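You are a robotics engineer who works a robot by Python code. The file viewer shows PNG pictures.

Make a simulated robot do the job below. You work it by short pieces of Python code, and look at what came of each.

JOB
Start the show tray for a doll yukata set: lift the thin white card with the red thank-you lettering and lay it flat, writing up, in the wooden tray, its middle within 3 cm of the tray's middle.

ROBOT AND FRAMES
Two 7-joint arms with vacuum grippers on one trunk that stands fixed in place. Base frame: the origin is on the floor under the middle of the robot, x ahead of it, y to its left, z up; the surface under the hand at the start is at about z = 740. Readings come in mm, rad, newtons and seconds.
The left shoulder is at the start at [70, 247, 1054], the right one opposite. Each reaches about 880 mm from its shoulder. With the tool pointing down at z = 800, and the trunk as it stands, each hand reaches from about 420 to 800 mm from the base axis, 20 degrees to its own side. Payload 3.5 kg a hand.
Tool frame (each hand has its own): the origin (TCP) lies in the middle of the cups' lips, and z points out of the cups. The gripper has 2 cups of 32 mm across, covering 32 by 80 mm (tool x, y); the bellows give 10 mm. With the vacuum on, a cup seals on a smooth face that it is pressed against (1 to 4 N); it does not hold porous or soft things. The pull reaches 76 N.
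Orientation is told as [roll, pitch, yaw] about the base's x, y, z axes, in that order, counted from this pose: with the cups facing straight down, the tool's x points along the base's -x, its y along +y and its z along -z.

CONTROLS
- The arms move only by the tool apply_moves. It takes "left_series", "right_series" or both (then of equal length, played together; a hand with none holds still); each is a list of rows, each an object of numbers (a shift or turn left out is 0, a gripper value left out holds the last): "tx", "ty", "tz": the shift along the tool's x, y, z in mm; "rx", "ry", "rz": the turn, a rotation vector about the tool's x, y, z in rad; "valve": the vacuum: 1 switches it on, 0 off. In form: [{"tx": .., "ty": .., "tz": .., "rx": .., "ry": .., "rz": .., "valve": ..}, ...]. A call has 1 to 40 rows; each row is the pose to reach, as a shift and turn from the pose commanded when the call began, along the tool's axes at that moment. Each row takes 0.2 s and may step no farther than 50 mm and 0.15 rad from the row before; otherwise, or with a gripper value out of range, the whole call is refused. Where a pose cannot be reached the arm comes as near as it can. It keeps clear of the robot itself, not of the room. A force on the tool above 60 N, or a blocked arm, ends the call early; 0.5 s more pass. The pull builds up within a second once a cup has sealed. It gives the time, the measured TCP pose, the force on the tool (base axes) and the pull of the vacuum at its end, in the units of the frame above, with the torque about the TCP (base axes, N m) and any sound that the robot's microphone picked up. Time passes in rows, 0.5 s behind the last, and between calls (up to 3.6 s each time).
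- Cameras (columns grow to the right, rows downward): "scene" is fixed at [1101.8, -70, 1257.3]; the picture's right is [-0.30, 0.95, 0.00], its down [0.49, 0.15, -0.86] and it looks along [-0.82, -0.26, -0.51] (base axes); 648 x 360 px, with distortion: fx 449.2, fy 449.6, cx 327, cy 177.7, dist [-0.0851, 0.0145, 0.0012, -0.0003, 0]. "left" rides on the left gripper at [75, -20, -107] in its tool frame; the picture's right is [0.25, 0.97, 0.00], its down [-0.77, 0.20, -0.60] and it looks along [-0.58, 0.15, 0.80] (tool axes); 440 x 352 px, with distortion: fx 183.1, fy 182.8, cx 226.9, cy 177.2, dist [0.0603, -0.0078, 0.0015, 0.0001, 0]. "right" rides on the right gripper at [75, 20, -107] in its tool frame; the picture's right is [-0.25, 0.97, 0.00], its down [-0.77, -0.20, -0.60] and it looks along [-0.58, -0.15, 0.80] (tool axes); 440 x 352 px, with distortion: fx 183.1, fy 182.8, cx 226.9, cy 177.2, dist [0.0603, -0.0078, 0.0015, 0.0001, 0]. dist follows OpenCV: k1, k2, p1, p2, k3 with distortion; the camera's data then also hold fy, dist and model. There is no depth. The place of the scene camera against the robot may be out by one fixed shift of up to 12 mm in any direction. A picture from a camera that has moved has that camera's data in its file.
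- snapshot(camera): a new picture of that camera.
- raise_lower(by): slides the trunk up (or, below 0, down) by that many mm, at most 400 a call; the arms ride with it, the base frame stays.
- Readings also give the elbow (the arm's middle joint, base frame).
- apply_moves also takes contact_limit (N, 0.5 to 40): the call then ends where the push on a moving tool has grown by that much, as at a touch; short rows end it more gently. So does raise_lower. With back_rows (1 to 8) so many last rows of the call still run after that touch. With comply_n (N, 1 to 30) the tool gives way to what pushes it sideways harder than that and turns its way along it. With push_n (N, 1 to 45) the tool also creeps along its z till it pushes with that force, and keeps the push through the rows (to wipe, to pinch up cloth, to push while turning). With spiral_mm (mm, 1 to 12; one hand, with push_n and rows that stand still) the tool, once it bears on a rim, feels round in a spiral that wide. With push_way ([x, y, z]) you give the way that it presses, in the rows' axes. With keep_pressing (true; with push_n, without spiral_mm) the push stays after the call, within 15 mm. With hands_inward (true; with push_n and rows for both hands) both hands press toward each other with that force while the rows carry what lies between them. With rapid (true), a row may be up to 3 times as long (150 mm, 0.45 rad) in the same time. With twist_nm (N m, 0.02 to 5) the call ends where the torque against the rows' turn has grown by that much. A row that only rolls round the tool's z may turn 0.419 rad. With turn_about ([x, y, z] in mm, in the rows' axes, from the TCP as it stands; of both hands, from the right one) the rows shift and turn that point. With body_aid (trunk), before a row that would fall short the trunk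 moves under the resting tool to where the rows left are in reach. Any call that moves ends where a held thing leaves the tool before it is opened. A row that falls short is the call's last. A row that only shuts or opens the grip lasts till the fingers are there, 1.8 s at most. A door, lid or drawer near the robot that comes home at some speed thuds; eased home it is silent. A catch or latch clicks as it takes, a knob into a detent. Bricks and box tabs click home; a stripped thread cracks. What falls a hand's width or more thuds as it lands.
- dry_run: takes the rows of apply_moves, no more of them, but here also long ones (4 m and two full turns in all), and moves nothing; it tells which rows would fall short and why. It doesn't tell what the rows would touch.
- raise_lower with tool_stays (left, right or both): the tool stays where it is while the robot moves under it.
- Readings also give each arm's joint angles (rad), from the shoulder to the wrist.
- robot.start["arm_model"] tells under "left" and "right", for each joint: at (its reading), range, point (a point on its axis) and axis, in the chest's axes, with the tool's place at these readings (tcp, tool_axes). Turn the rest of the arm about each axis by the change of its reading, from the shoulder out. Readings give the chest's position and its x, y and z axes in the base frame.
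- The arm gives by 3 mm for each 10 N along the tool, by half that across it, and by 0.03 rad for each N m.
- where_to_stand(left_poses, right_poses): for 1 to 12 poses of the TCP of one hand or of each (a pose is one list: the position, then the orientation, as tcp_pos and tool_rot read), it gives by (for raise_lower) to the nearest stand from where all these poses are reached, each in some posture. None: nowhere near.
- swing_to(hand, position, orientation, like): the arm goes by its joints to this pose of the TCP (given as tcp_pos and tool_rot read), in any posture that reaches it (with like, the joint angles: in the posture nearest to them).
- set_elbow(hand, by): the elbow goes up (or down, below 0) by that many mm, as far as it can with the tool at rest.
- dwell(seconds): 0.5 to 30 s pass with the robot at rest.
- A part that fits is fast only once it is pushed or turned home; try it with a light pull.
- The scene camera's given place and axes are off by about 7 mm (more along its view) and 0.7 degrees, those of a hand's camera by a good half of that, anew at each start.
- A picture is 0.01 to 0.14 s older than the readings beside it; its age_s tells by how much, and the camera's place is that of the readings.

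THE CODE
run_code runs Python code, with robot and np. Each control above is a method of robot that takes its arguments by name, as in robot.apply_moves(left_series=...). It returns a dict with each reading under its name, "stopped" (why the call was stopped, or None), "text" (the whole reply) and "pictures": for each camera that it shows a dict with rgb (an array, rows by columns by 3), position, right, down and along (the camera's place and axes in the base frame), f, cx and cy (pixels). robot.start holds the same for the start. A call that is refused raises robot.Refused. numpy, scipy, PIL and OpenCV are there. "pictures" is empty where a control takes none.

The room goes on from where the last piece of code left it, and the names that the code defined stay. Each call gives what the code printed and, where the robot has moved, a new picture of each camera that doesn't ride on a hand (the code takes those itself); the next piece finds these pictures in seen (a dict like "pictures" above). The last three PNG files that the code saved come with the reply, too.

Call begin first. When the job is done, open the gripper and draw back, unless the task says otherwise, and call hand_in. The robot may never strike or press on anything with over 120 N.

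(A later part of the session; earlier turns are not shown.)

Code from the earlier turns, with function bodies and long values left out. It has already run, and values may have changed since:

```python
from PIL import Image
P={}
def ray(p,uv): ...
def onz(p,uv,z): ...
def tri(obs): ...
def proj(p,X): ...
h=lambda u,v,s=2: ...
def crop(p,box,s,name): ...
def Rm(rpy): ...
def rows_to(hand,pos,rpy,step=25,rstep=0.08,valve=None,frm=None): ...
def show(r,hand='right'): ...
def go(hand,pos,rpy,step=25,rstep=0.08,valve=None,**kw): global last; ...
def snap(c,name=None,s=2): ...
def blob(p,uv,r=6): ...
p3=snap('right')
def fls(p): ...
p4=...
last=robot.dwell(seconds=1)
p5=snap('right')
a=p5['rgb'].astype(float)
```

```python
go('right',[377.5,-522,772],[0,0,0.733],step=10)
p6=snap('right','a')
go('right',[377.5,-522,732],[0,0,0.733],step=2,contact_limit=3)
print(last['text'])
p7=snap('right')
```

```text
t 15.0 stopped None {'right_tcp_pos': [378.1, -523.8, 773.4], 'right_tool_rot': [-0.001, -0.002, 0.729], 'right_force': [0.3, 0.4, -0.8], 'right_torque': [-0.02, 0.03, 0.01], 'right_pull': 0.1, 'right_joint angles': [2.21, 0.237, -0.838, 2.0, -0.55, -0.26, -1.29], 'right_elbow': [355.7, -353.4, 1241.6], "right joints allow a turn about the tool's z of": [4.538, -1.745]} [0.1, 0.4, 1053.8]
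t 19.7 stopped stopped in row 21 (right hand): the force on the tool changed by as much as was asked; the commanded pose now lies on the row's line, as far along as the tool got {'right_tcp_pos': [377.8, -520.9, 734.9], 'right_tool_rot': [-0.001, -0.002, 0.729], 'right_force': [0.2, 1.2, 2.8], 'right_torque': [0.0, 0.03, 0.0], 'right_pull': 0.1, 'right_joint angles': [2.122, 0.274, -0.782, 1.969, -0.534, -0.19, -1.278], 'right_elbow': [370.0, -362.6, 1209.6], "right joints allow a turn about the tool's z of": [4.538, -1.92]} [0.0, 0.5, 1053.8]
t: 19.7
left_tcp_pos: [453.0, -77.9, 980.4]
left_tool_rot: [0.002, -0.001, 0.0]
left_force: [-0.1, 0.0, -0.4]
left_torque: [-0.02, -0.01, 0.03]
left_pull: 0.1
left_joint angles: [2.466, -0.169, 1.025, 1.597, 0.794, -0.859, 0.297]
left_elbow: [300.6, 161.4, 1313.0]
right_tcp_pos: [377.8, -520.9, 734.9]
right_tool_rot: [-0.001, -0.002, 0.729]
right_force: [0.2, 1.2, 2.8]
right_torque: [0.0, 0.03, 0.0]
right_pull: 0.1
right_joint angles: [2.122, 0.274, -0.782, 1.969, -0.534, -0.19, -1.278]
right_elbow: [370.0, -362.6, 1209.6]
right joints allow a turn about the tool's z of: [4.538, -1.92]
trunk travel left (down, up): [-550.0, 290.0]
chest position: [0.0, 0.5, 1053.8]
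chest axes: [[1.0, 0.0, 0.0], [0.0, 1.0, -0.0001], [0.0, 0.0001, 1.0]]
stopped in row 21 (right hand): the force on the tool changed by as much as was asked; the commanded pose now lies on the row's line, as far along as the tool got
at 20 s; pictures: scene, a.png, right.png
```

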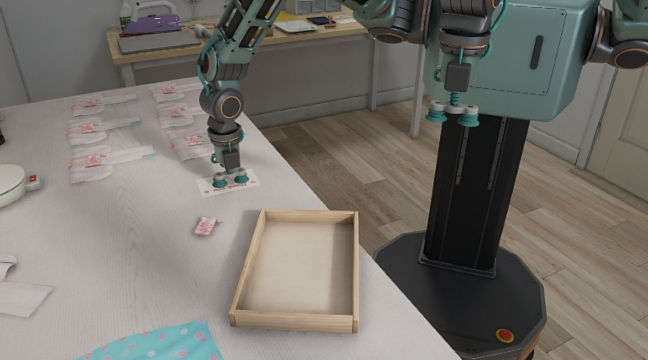

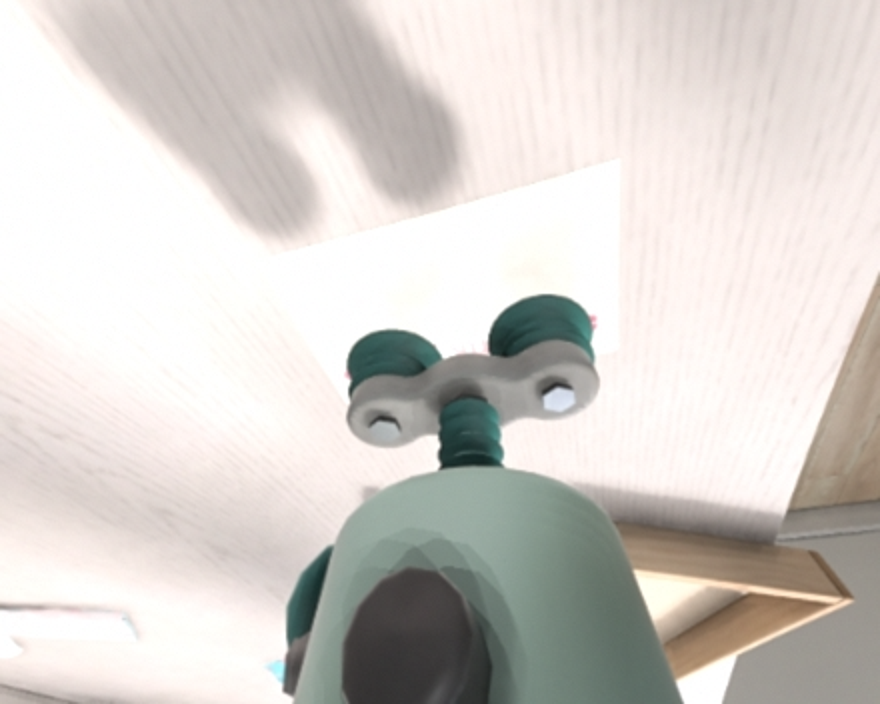

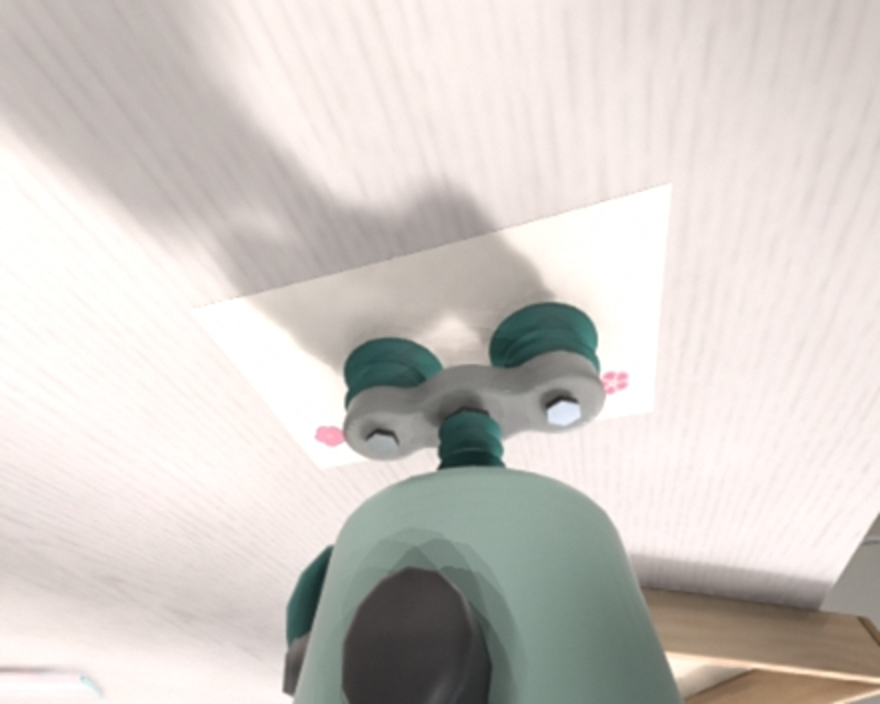

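```python
last=robot.apply_moves(right_series=[{'valve':1}]*6); show(last)
for z in (738,740):
    C=np.array([onz(p7,h(*a),z) for a in [(671,183),(652,411),(322,470),(191,310)]])
    print(C.mean(0),np.linalg.norm(C[0]-C[3]),np.linalg.norm(C[0]-C[1]))
```

```text
t 21.2 stopped None {'right_tcp_pos': [376.8, -522.3, 735.9], 'right_tool_rot': [-0.001, -0.002, 0.729], 'right_force': [-0.2, 0.3, 2.5], 'right_mean force': [-0.03, 0.7, 2.34], 'right_torque': [-0.04, 0.02, 0.05], 'right_pull': 8.9, 'right_joint angles': [2.124, 0.274, -0.782, 1.967, -0.534, -0.192, -1.278], 'right_elbow': [369.3, -366.5, 1212.1], "right joints allow a turn about the tool's z of": [4.538, -1.92]} [0.0, 0.6, 1053.8]
[ 385.6 -518.6  738. ] 146.210910323728 87.36860434420784
[ 384.1 -519.3  740. ] 143.43123522251645 85.70760426161833
at 21 s; pictures: scene
```

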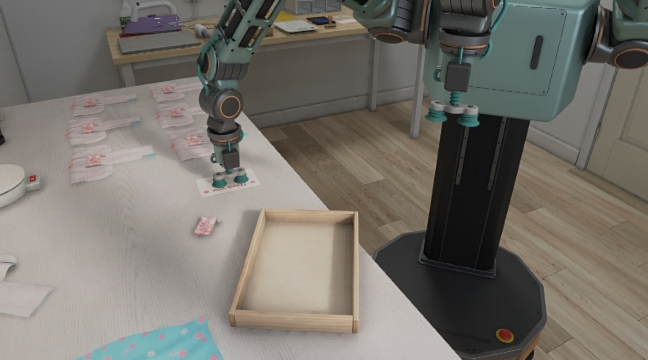

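```python
last=robot.dwell(seconds=1); show(last)
go('right',[377.3,-522,768],[0,0,0.73],step=3)
p8=snap('right'); s=snap('scene'); crop(s,(170,120,330,240),6,'a.png')
```

```text
t 22.2 stopped None {'right_tcp_pos': [376.8, -522.4, 735.9], 'right_tool_rot': [-0.001, -0.002, 0.729], 'right_force': [-1.0, 0.7, 1.6], 'right_mean force': [-0.63, 0.48, 2.13], 'right_torque': [-0.02, 0.01, 0.01], 'right_pull': 8.6, 'right_joint angles': [2.124, 0.274, -0.782, 1.967, -0.534, -0.192, -1.278], 'right_elbow': [369.3, -366.5, 1212.1]} [0.0, 0.6, 1053.8]
t 24.9 stopped None {'right_tcp_pos': [378.2, -521.2, 767.5], 'right_tool_rot': [-0.001, -0.002, 0.729], 'right_force': [-0.3, 0.6, 0.3], 'right_torque': [-0.01, -0.01, 0.03], 'right_pull': 9.5, 'right_joint angles': [2.199, 0.239, -0.826, 1.997, -0.543, -0.251, -1.285], 'right_elbow': [359.1, -353.6, 1240.9], "right joints allow a turn about the tool's z of": [4.538, -1.745]} [0.1, 0.2, 1053.8]
at 25 s; pictures: scene, right.png, scene.png, a.png
```

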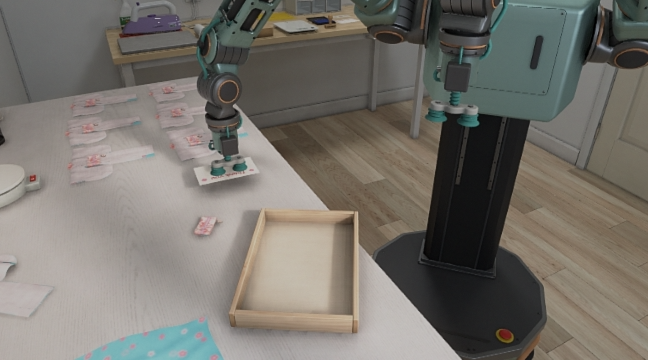

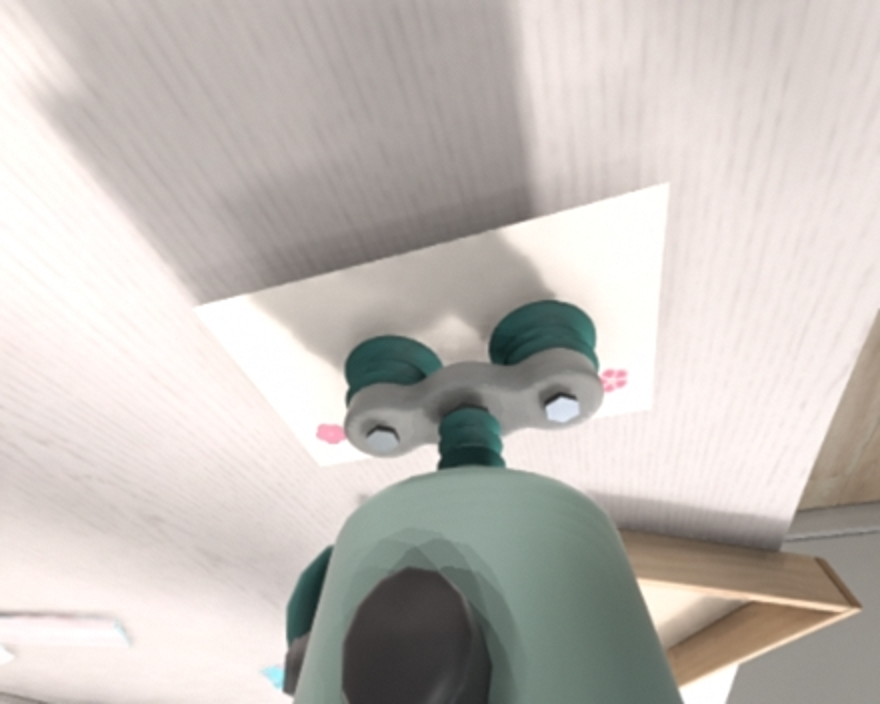

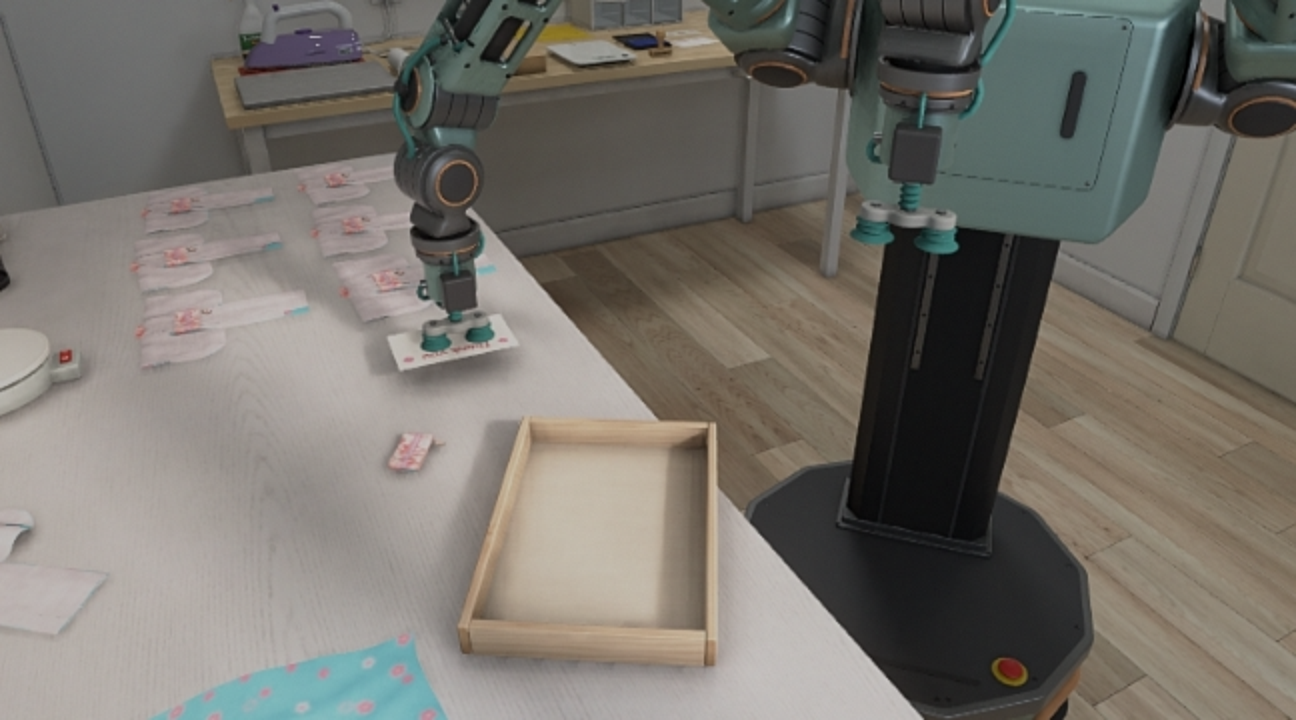

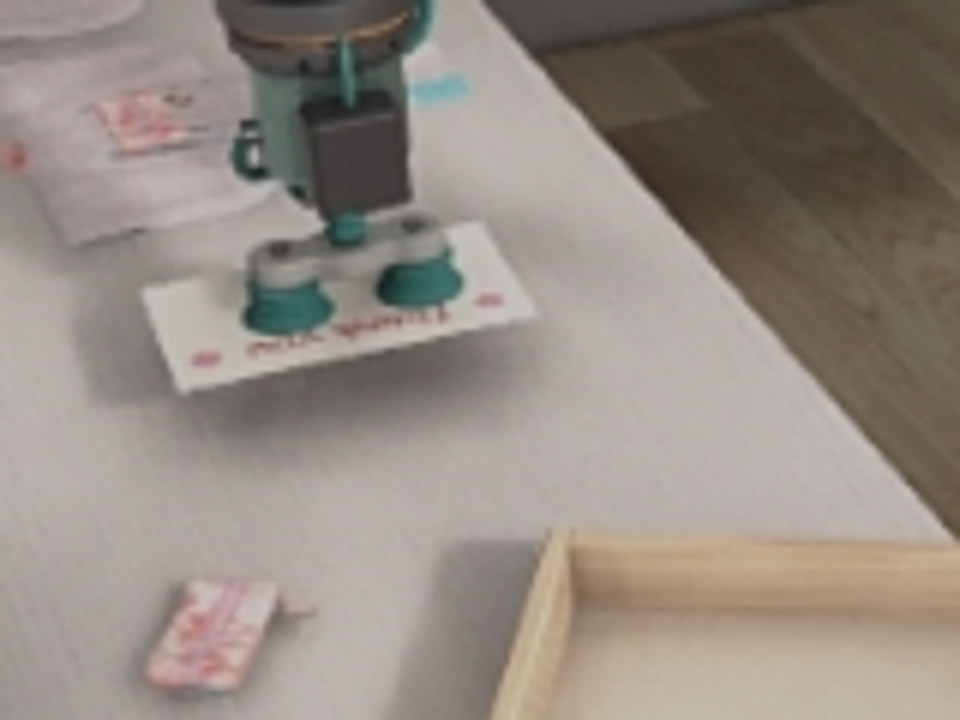

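```python
go('left',[440,20,980],[0,0,0],step=20)
go('right',[378,-521,830],[0,0,0.73],step=10)
rows=rows_to('right',[579,-273,830],[0,0,1.82],step=12,rstep=0.05)
print(robot.dry_run(right_series=rows)['text'])
go('right',[579,-273,830],[0,0,1.82],step=12,rstep=0.05)
p9=snap('right'); s=snap('scene'); l9=snap('left')
```

```text
t 26.3 stopped None {'left_tcp_pos': [438.9, 20.1, 979.7], 'left_tool_rot': [0.0, -0.001, 0.0], 'left_force': [-0.1, 0.2, -0.6], 'left_torque': [0.02, 0.0, -0.01], 'left_pull': 0.0, 'left_joint angles': [2.525, 0.072, 0.974, 1.887, 0.78, -0.757, 0.264], 'left_elbow': [292.3, 247.1, 1334.1], "left joints allow a turn about the tool's z of": [3.491, -2.793]} [0.1, 0.5, 1053.8]
t 28.1 stopped None {'right_tcp_pos': [375.9, -521.8, 830.6], 'right_tool_rot': [-0.001, 0.008, 0.737], 'right_force': [-0.6, 0.6, 0.0], 'right_torque': [-0.02, -0.04, 0.0], 'right_pull': 8.8, 'right_joint angles': [2.337, 0.168, -0.906, 2.035, -0.557, -0.382, -1.304], 'right_elbow': [333.3, -329.1, 1281.6], "right joints allow a turn about the tool's z of": [4.538, -1.745]} [0.1, 0.4, 1053.8]
every row is in reach
t 33.9 stopped None {'right_tcp_pos': [581.4, -271.0, 829.4], 'right_tool_rot': [-0.006, 0.001, 1.817], 'right_force': [-0.1, 0.6, -0.2], 'right_torque': [0.05, -0.05, 0.01], 'right_pull': 8.6, 'right_joint angles': [2.217, -0.244, -0.468, 1.63, -0.621, -0.571, -1.56], 'right_elbow': [365.9, -171.7, 1243.4], "right joints allow a turn about the tool's z of": [5.411, -1.396]} [0.2, 0.6, 1053.8]
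at 34 s; pictures: scene, right.png, scene.png, left.png
```

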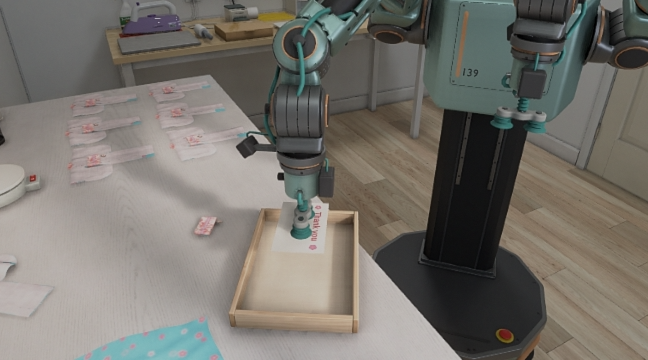

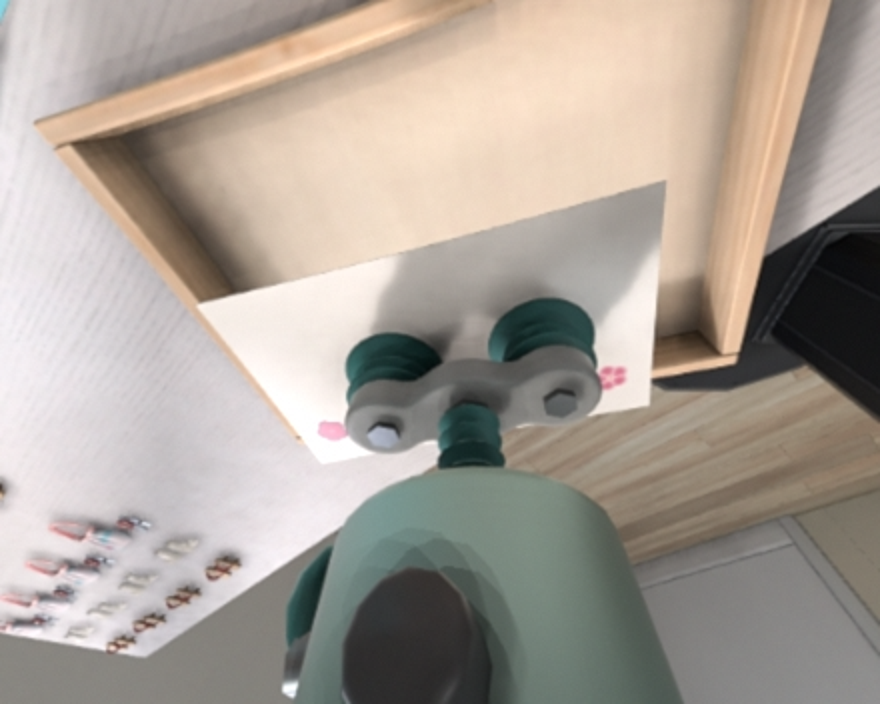

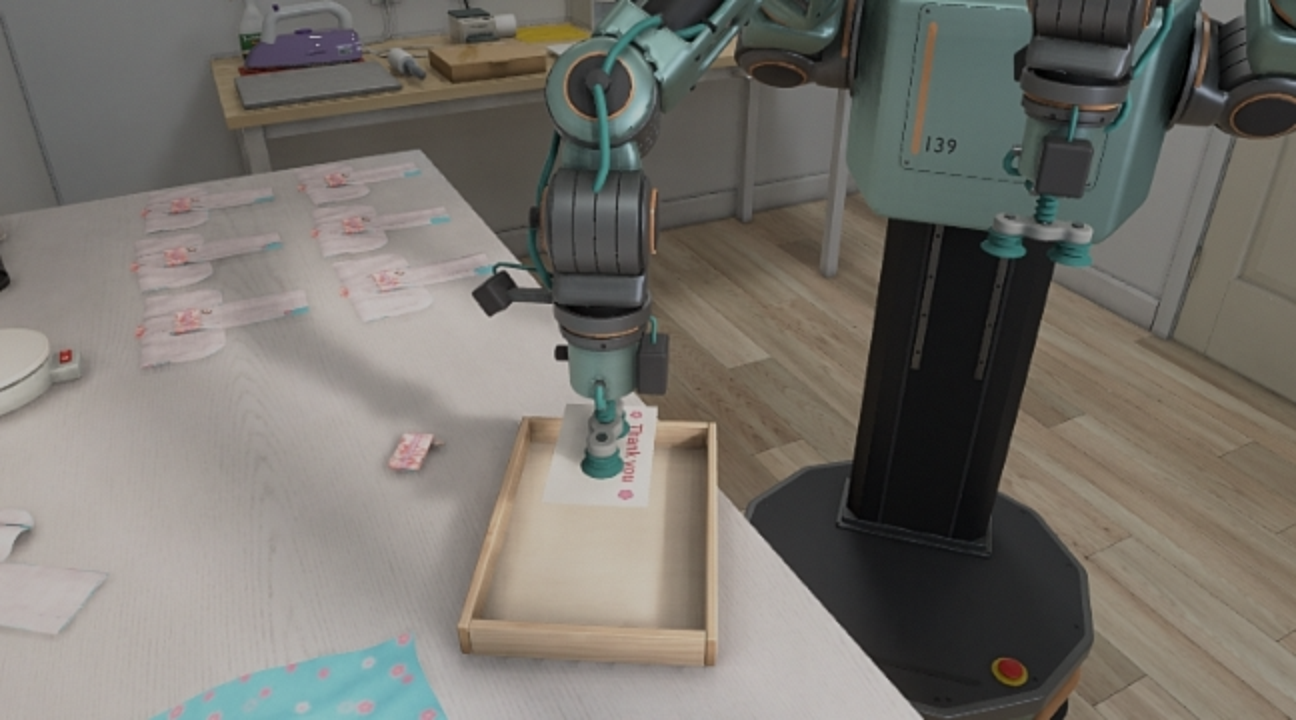

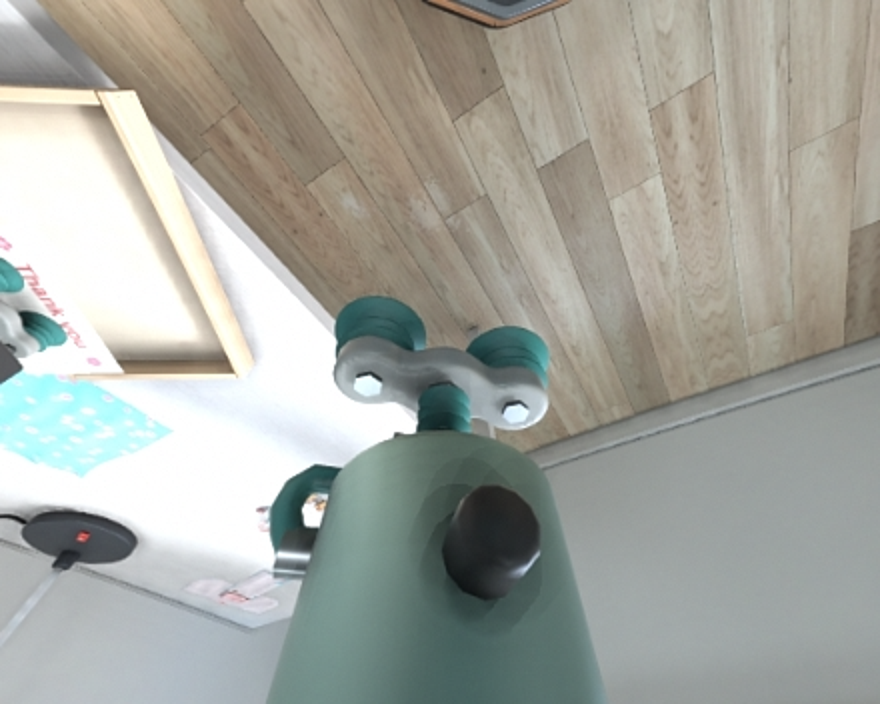

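```python
for z in (775,780,785):
    a,b,c=[onz(p9,h(*q),z) for q in [(34,123),(737,362),(298,442)]]
    print(z,a,b,c,(a+b)/2,np.arctan2((c-b)[1],(c-b)[0]).round(3))
print(tri([(p9,h(34,123)),(P['right'],h(618,456)),(P['left'],h(173,384))]),tri([(p9,h(737,362)),(P['right'],h(764,212)),(P['left'],h(276,116)),(l9,h(135,91))]))
# scene camera: tray middle against the held card
T=np.array([onz(s,h(*q),775) for q in [(716,423),(717,632),(459,627),(524,417)]]); print('scene tray',T.mean(0))
Cc=np.array([onz(s,h(*q),831) for q in [(566,404),(657,406),(648,506),(544,502)]]); print('scene card',Cc.mean(0), np.linalg.norm(Cc[1]-Cc[2]),np.linalg.norm(Cc[2]-Cc[3]))
```

```text
775 [ 733.  -330.7  775. ] [ 428.9 -218.8  775. ] [ 688.2 -152.   775. ] [ 580.9 -274.8  775. ] 0.252
780 [ 728.3 -331.2  780. ] [ 433.6 -222.8  780. ] [ 684.9 -158.   780. ] [ 580.9 -277.   780. ] 0.252
785 [ 723.6 -331.8  785. ] [ 438.2 -226.7  785. ] [ 681.6 -164.   785. ] [ 580.9 -279.2  785. ] 0.252
(array([ 725.6, -326.8,  777.8]), [5.7, 4.1, 3.5]) (array([ 432.4, -211.7,  771.5]), [7.8, 2.9, 1.5, 5.9])
scene tray [ 576.  -278.8  775. ]
scene card [ 570.9 -280.2  831. ] 129.71627476674246 76.0871266409401
at 34 s; pictures: none, as the robot has not moved
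```

```python
go('right',[582,-273,772],[0,0,1.82],step=8,contact_limit=4)
if not last['stopped']:
    go('right',[582,-273,734],[0,0,1.82],step=1.5,contact_limit=2.5)
last=robot.dwell(seconds=0.5); show(last)
p10=snap('right'); s=snap('scene'); crop(s,(210,160,380,345),6,'a.png')
```

```text
t 36.7 stopped None {'right_tcp_pos': [581.5, -272.8, 773.7], 'right_tool_rot': [0.002, 0.001, 1.817], 'right_force': [0.5, 0.6, -0.6], 'right_torque': [0.02, -0.01, -0.02], 'right_pull': 9.1, 'right_joint angles': [2.098, -0.234, -0.457, 1.595, -0.581, -0.492, -1.564], 'right_elbow': [387.2, -178.6, 1205.7], "right joints allow a turn about the tool's z of": [5.411, -1.571]} [0.2, 0.5, 1053.8]
t 41.7 stopped stopped in row 23 (right hand): the force on the tool changed by as much as was asked; the commanded pose now lies on the row's line, as far along as the tool got {'right_tcp_pos': [582.4, -275.4, 741.9], 'right_tool_rot': [0.004, -0.003, 1.822], 'right_force': [-1.0, 0.4, 0.6], 'right_torque': [0.02, -0.11, -0.01], 'right_pull': 8.7, 'right_joint angles': [2.03, -0.222, -0.452, 1.564, -0.565, -0.456, -1.571], 'right_elbow': [399.7, -179.9, 1182.9], "right joints allow a turn about the tool's z of": [5.411, -1.571]} [0.0, 0.5, 1053.8]
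t 42.2 stopped None {'right_tcp_pos': [582.4, -275.4, 741.9], 'right_tool_rot': [0.004, -0.003, 1.822], 'right_force': [-0.2, 0.3, 0.5], 'right_mean force': [-0.41, -0.11, 0.65], 'right_torque': [-0.03, -0.06, 0.01], 'right_pull': 9.4, 'right_joint angles': [2.03, -0.222, -0.452, 1.564, -0.565, -0.454, -1.571], 'right_elbow': [399.7, -179.9, 1182.9]} [0.1, 0.5, 1053.8]
at 42 s; pictures: scene, right.png, scene.png, a.png
```

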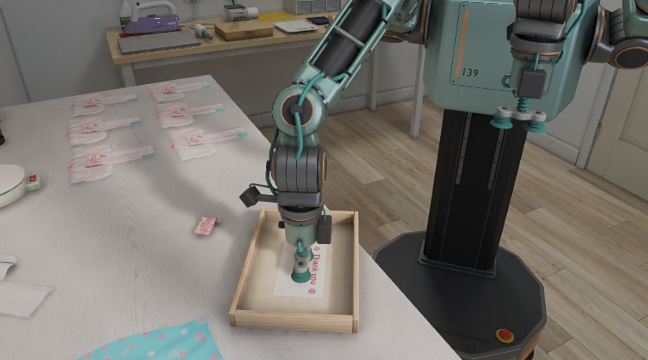

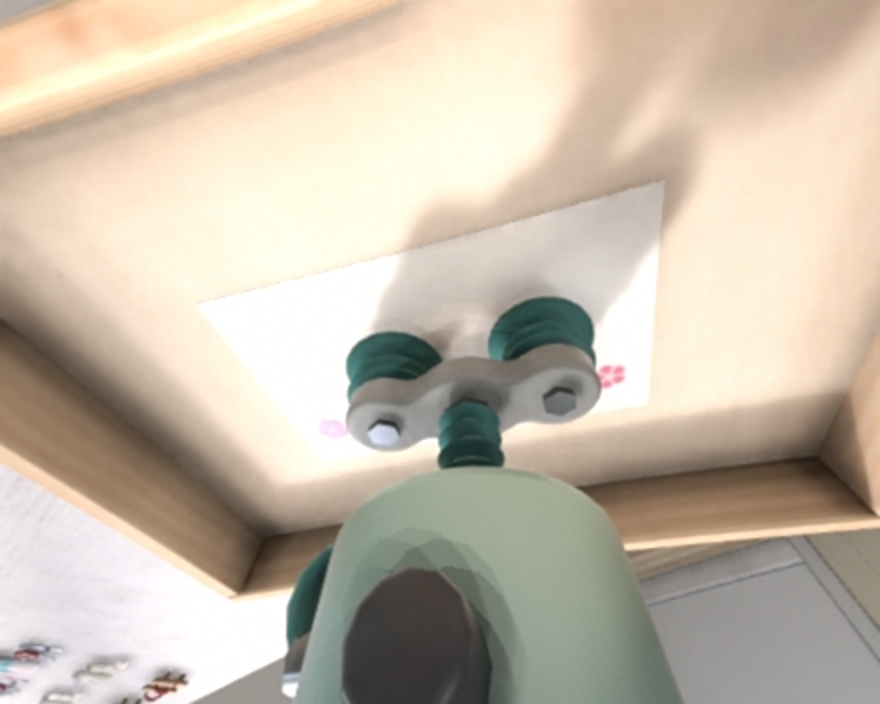

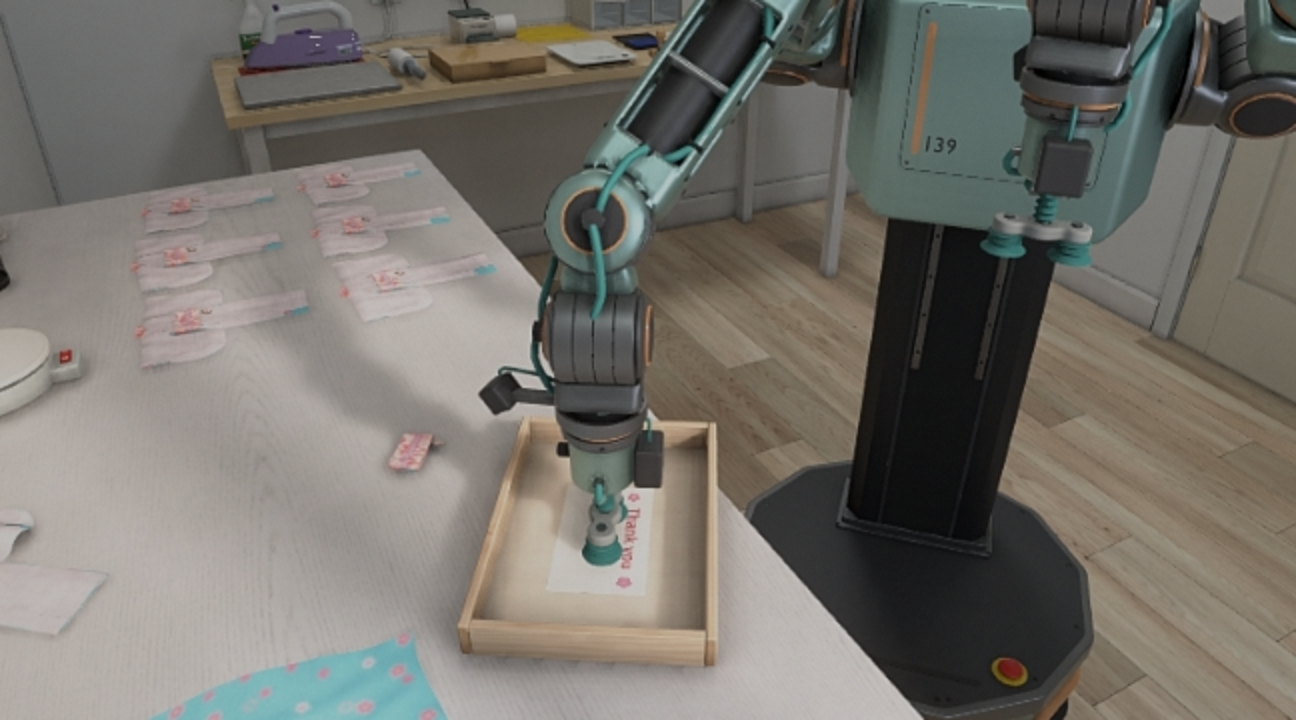

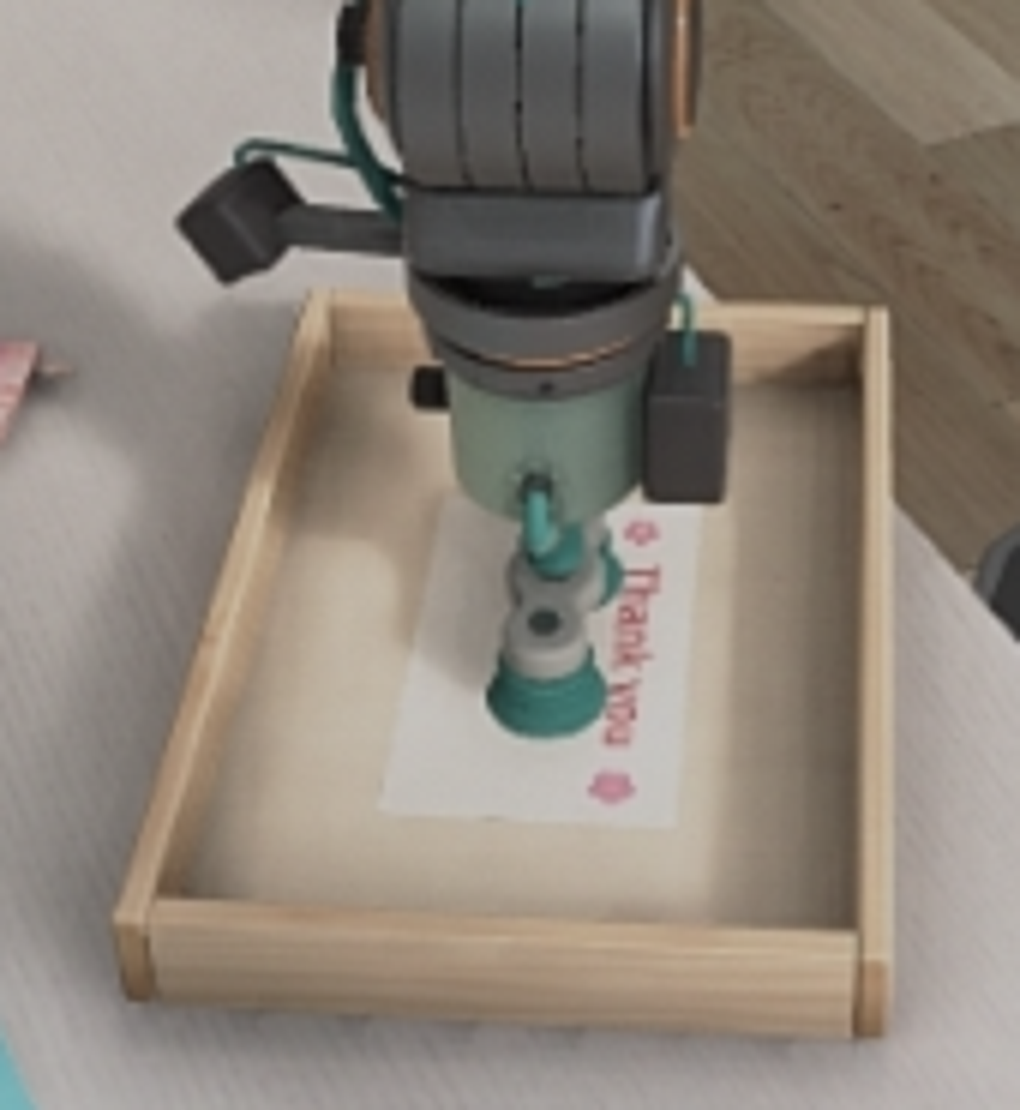

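```python
last=robot.apply_moves(right_series=[{'valve':0}]*6); show(last)
last=robot.dwell(seconds=1); show(last)
go('right',[582.4,-275,765],[0,0,1.82],step=2.5)
p11=snap('right'); s=snap('scene'); crop(s,(210,160,380,345),6,'a.png')
```

```text
t 43.8 stopped None {'right_tcp_pos': [582.0, -275.5, 742.0], 'right_tool_rot': [0.004, -0.003, 1.822], 'right_force': [0.7, 1.0, 1.8], 'right_mean force': [-0.14, 0.06, 0.66], 'right_torque': [0.02, -0.01, 0.02], 'right_pull': 0.2, 'right_joint angles': [2.03, -0.222, -0.454, 1.566, -0.565, -0.454, -1.571], 'right_elbow': [398.1, -180.4, 1186.4], "right joints allow a turn about the tool's z of": [5.411, -1.571]} [0.1, 0.5, 1053.8]
t 44.8 stopped None {'right_tcp_pos': [582.1, -275.5, 742.0], 'right_tool_rot': [0.004, -0.003, 1.822], 'right_force': [-0.4, -0.1, 0.9], 'right_mean force': [-0.12, -0.28, 1.08], 'right_torque': [0.0, 0.01, -0.01], 'right_pull': 0.0, 'right_joint angles': [2.03, -0.222, -0.454, 1.566, -0.565, -0.454, -1.571], 'right_elbow': [398.1, -180.4, 1186.4]} [0.1, 0.5, 1053.8]
t 47.4 stopped None {'right_tcp_pos': [583.0, -274.0, 766.7], 'right_tool_rot': [-0.005, 0.0, 1.821], 'right_force': [-0.1, -0.1, 0.2], 'right_torque': [0.05, -0.02, 0.03], 'right_pull': 0.1, 'right_joint angles': [2.082, -0.229, -0.457, 1.592, -0.579, -0.473, -1.573], 'right_elbow': [390.9, -178.5, 1200.4], "right joints allow a turn about the tool's z of": [5.411, -1.571]} [0.2, 0.5, 1053.8]
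at 47 s; pictures: scene, right.png, scene.png, a.png
```

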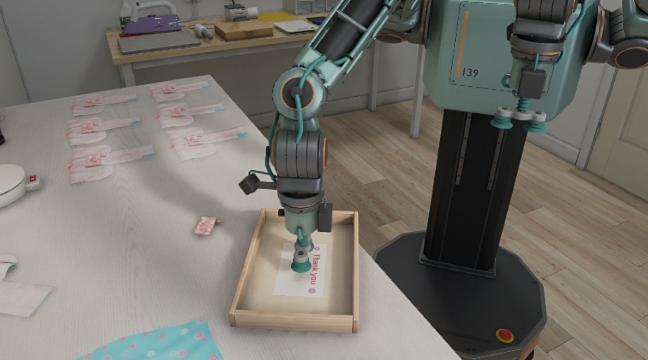

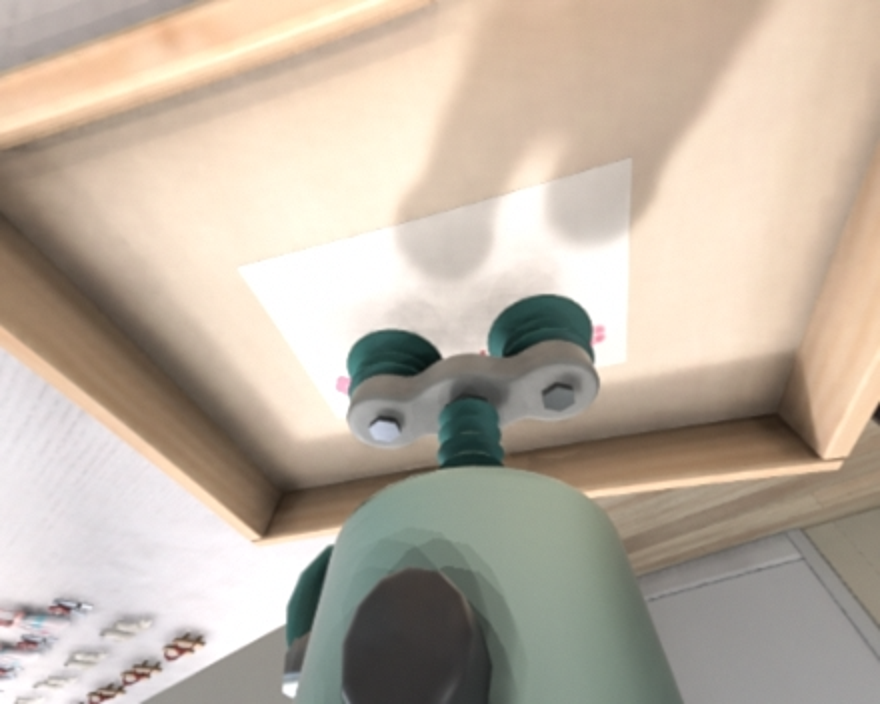

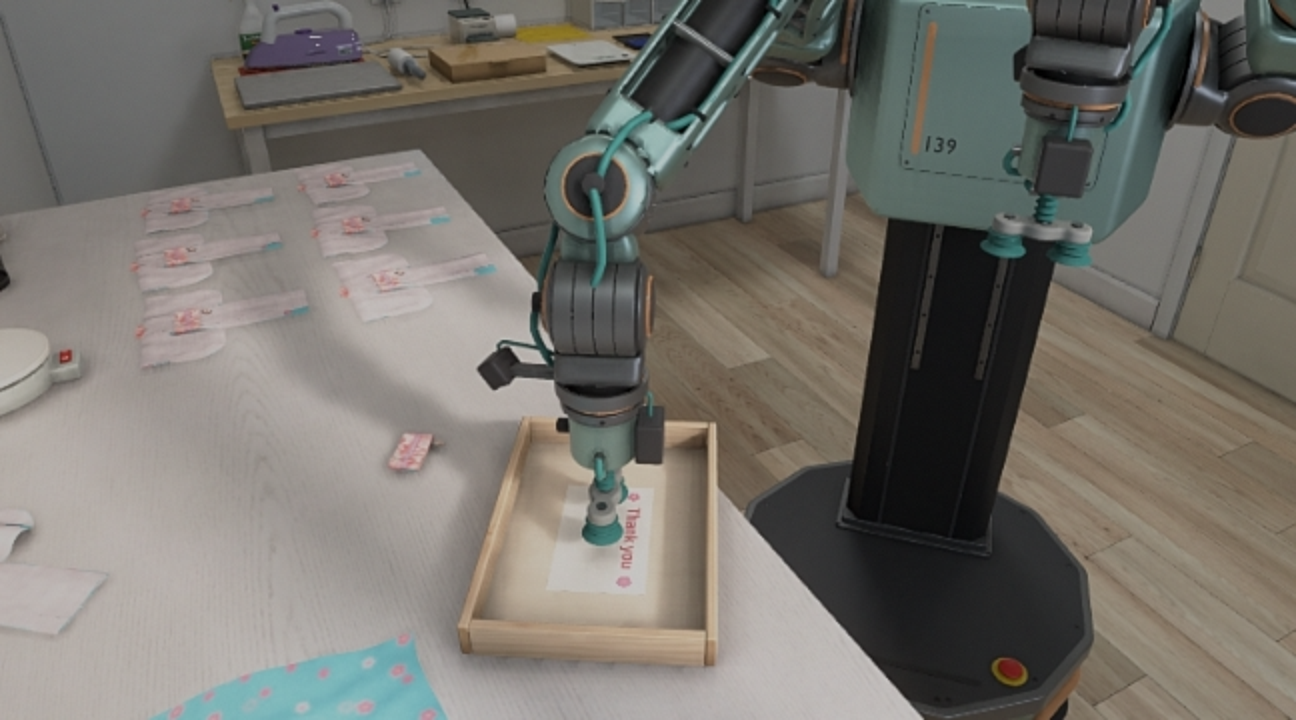

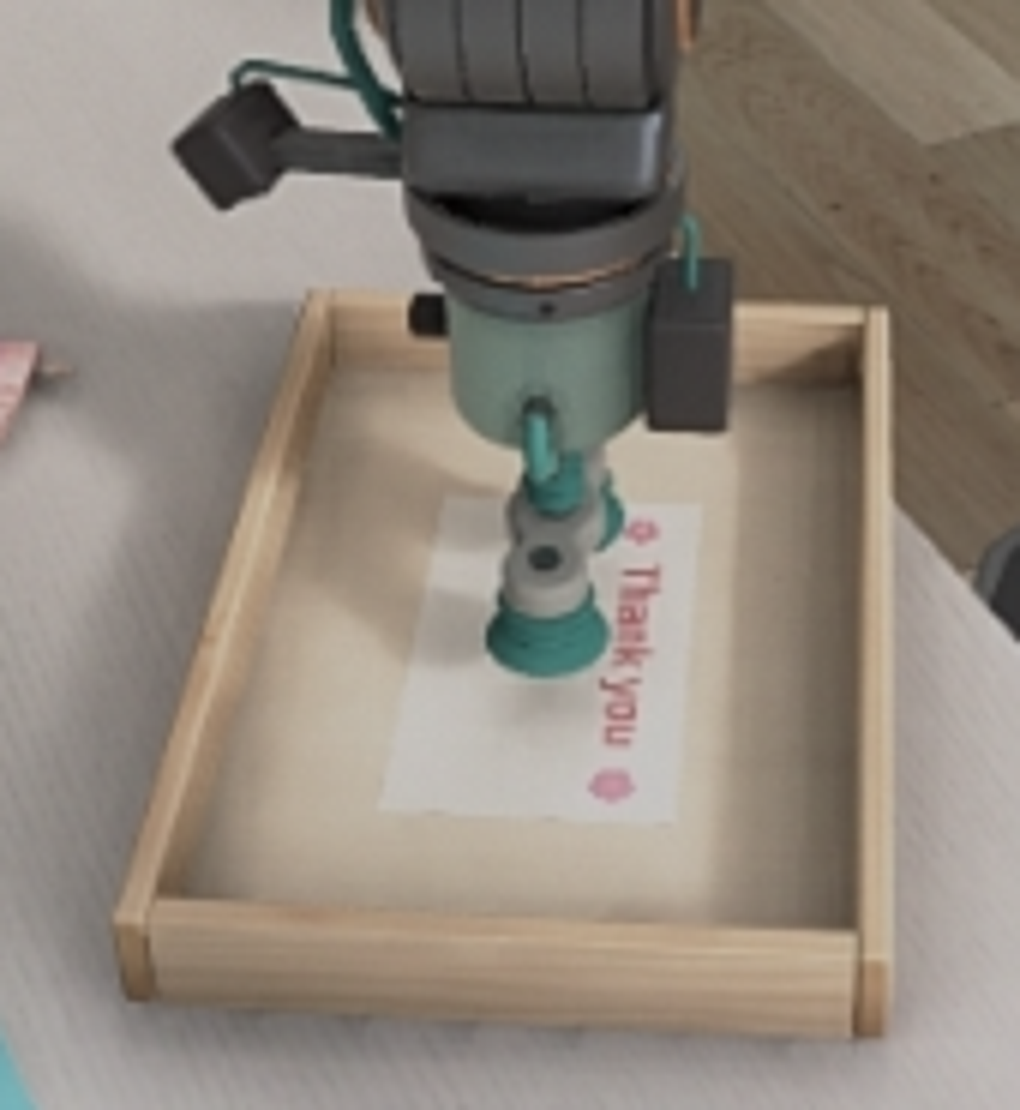

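```python
go('right',[582,-275,930],[0,0,1.82],step=15)
p12=snap('right')
go('right',[400,-440,980],[0,0,0.6],step=25)
last=robot.dwell(seconds=8)
s=snap('scene'); crop(s,(210,160,380,345),6,'a.png')
g=lambda u,v:(210+(u+.5)/6-.5,160+(v+.5)/6-.5)
T=np.array([onz(s,g(*q),775) for q in [(310,290),(888,310),(888,962),(114,917)]])
Cc=np.array([onz(s,g(*q),744) for q in [(443,498),(702,506),(676,824),(379,811)]])
print(T.mean(0),Cc.mean(0),np.linalg.norm((T.mean(0)-Cc.mean(0))[:2]))
```

```text
t 50.1 stopped None {'right_tcp_pos': [582.4, -274.0, 928.1], 'right_tool_rot': [0.002, 0.001, 1.822], 'right_force': [0.0, 0.2, -0.3], 'right_torque': [-0.03, -0.03, 0.0], 'right_pull': 0.0, 'right_joint angles': [2.396, -0.225, -0.473, 1.6, -0.691, -0.777, -1.522], 'right_elbow': [330.8, -182.2, 1293.9], "right joints allow a turn about the tool's z of": [5.411, -1.047]} [0.1, 0.4, 1053.8]
t 53.7 stopped None {'right_tcp_pos': [397.8, -440.6, 980.8], 'right_tool_rot': [0.006, -0.004, 0.594], 'right_force': [-0.6, 0.0, 0.0], 'right_torque': [-0.01, -0.03, -0.02], 'right_pull': 0.0, 'right_joint angles': [2.731, -0.068, -0.799, 2.086, -0.475, -0.75, -1.002], 'right_elbow': [234.1, -245.7, 1374.0], "right joints allow a turn about the tool's z of": [4.189, -2.094]} [0.0, 0.3, 1053.8]
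[ 577.5 -279.3  775. ] [ 574.1 -282.5  744. ] 4.616468143469666
at 62 s; pictures: scene, right.png, scene.png, a.png
```

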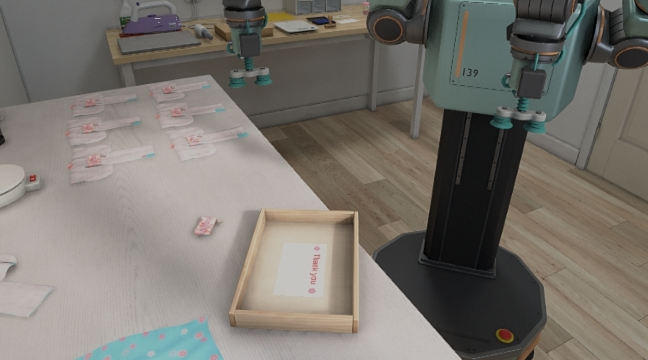

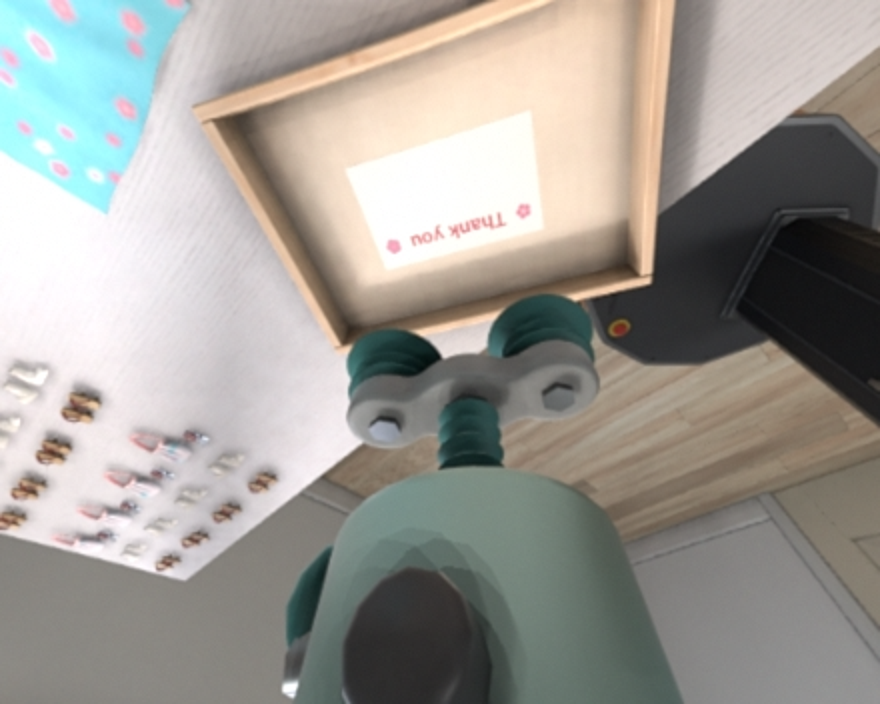

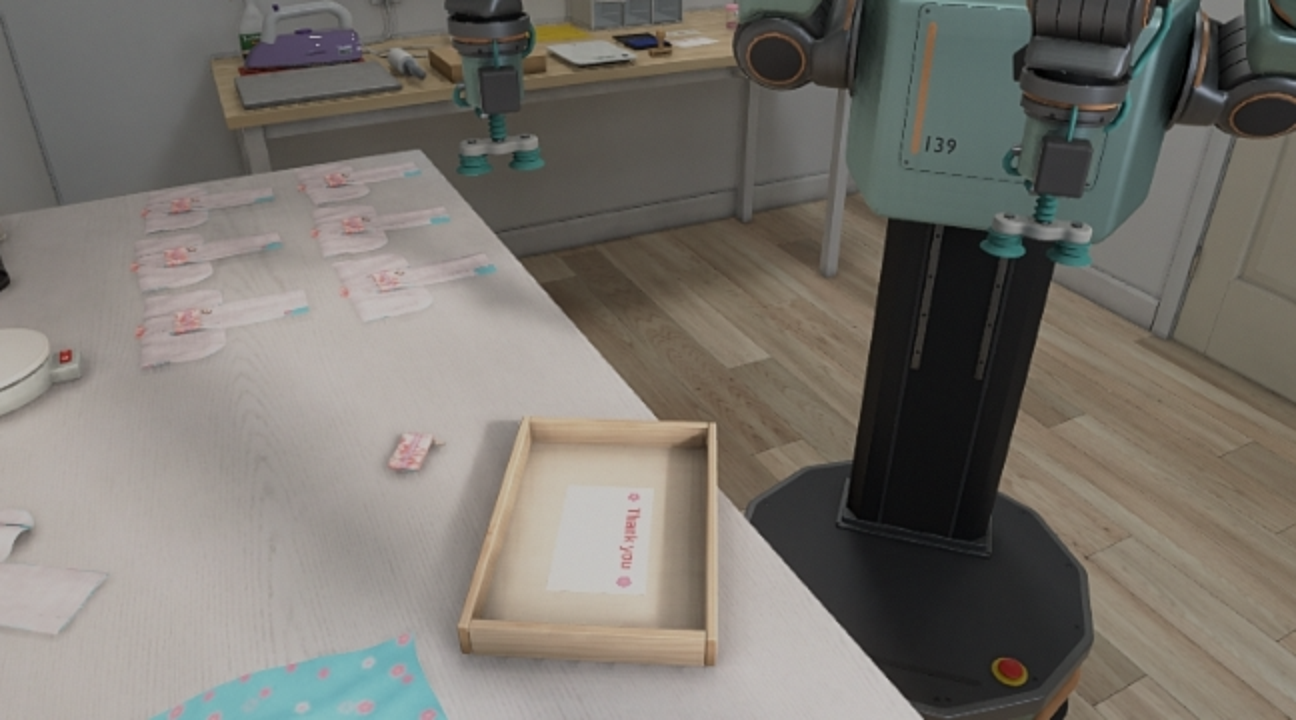

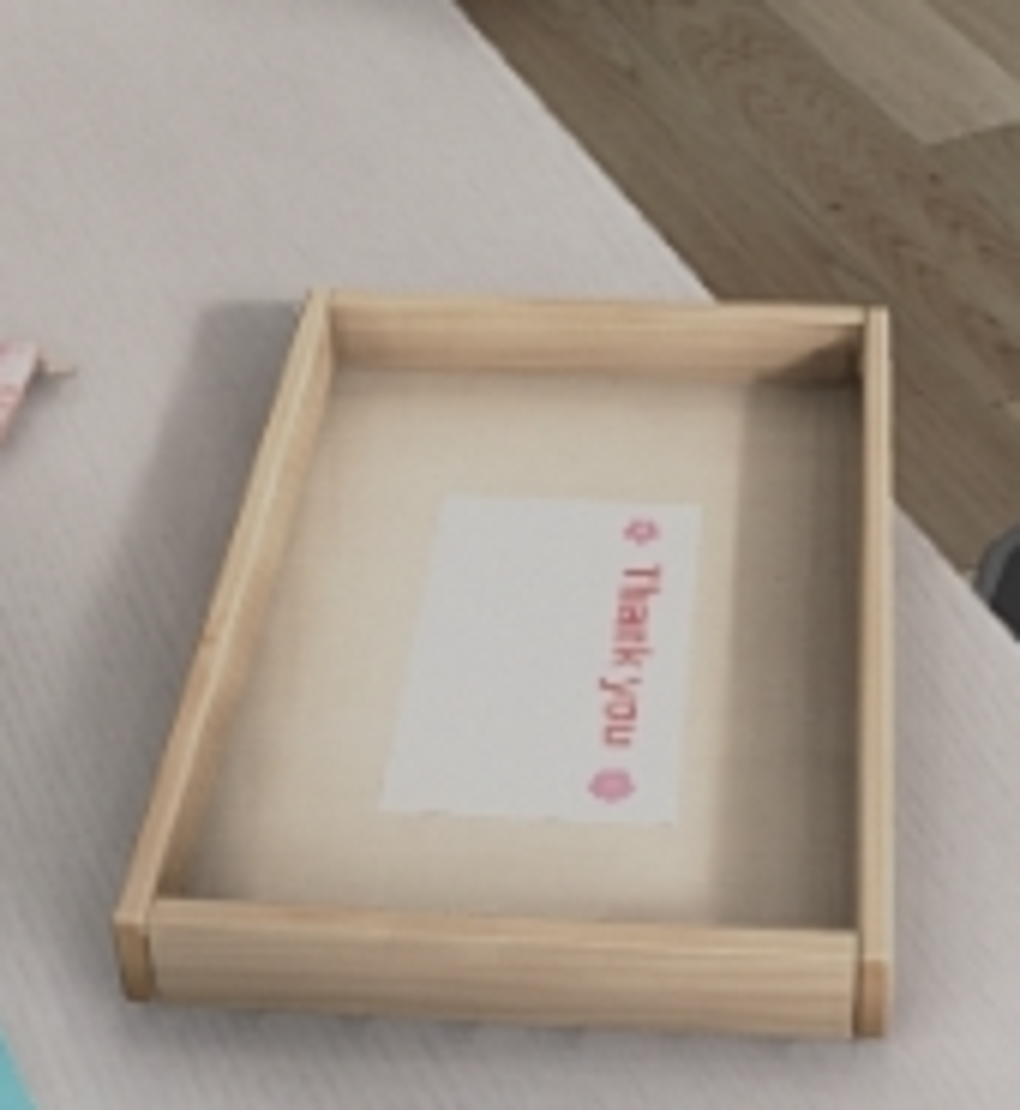

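Request:
hand_in()

```text
Handed in.
```

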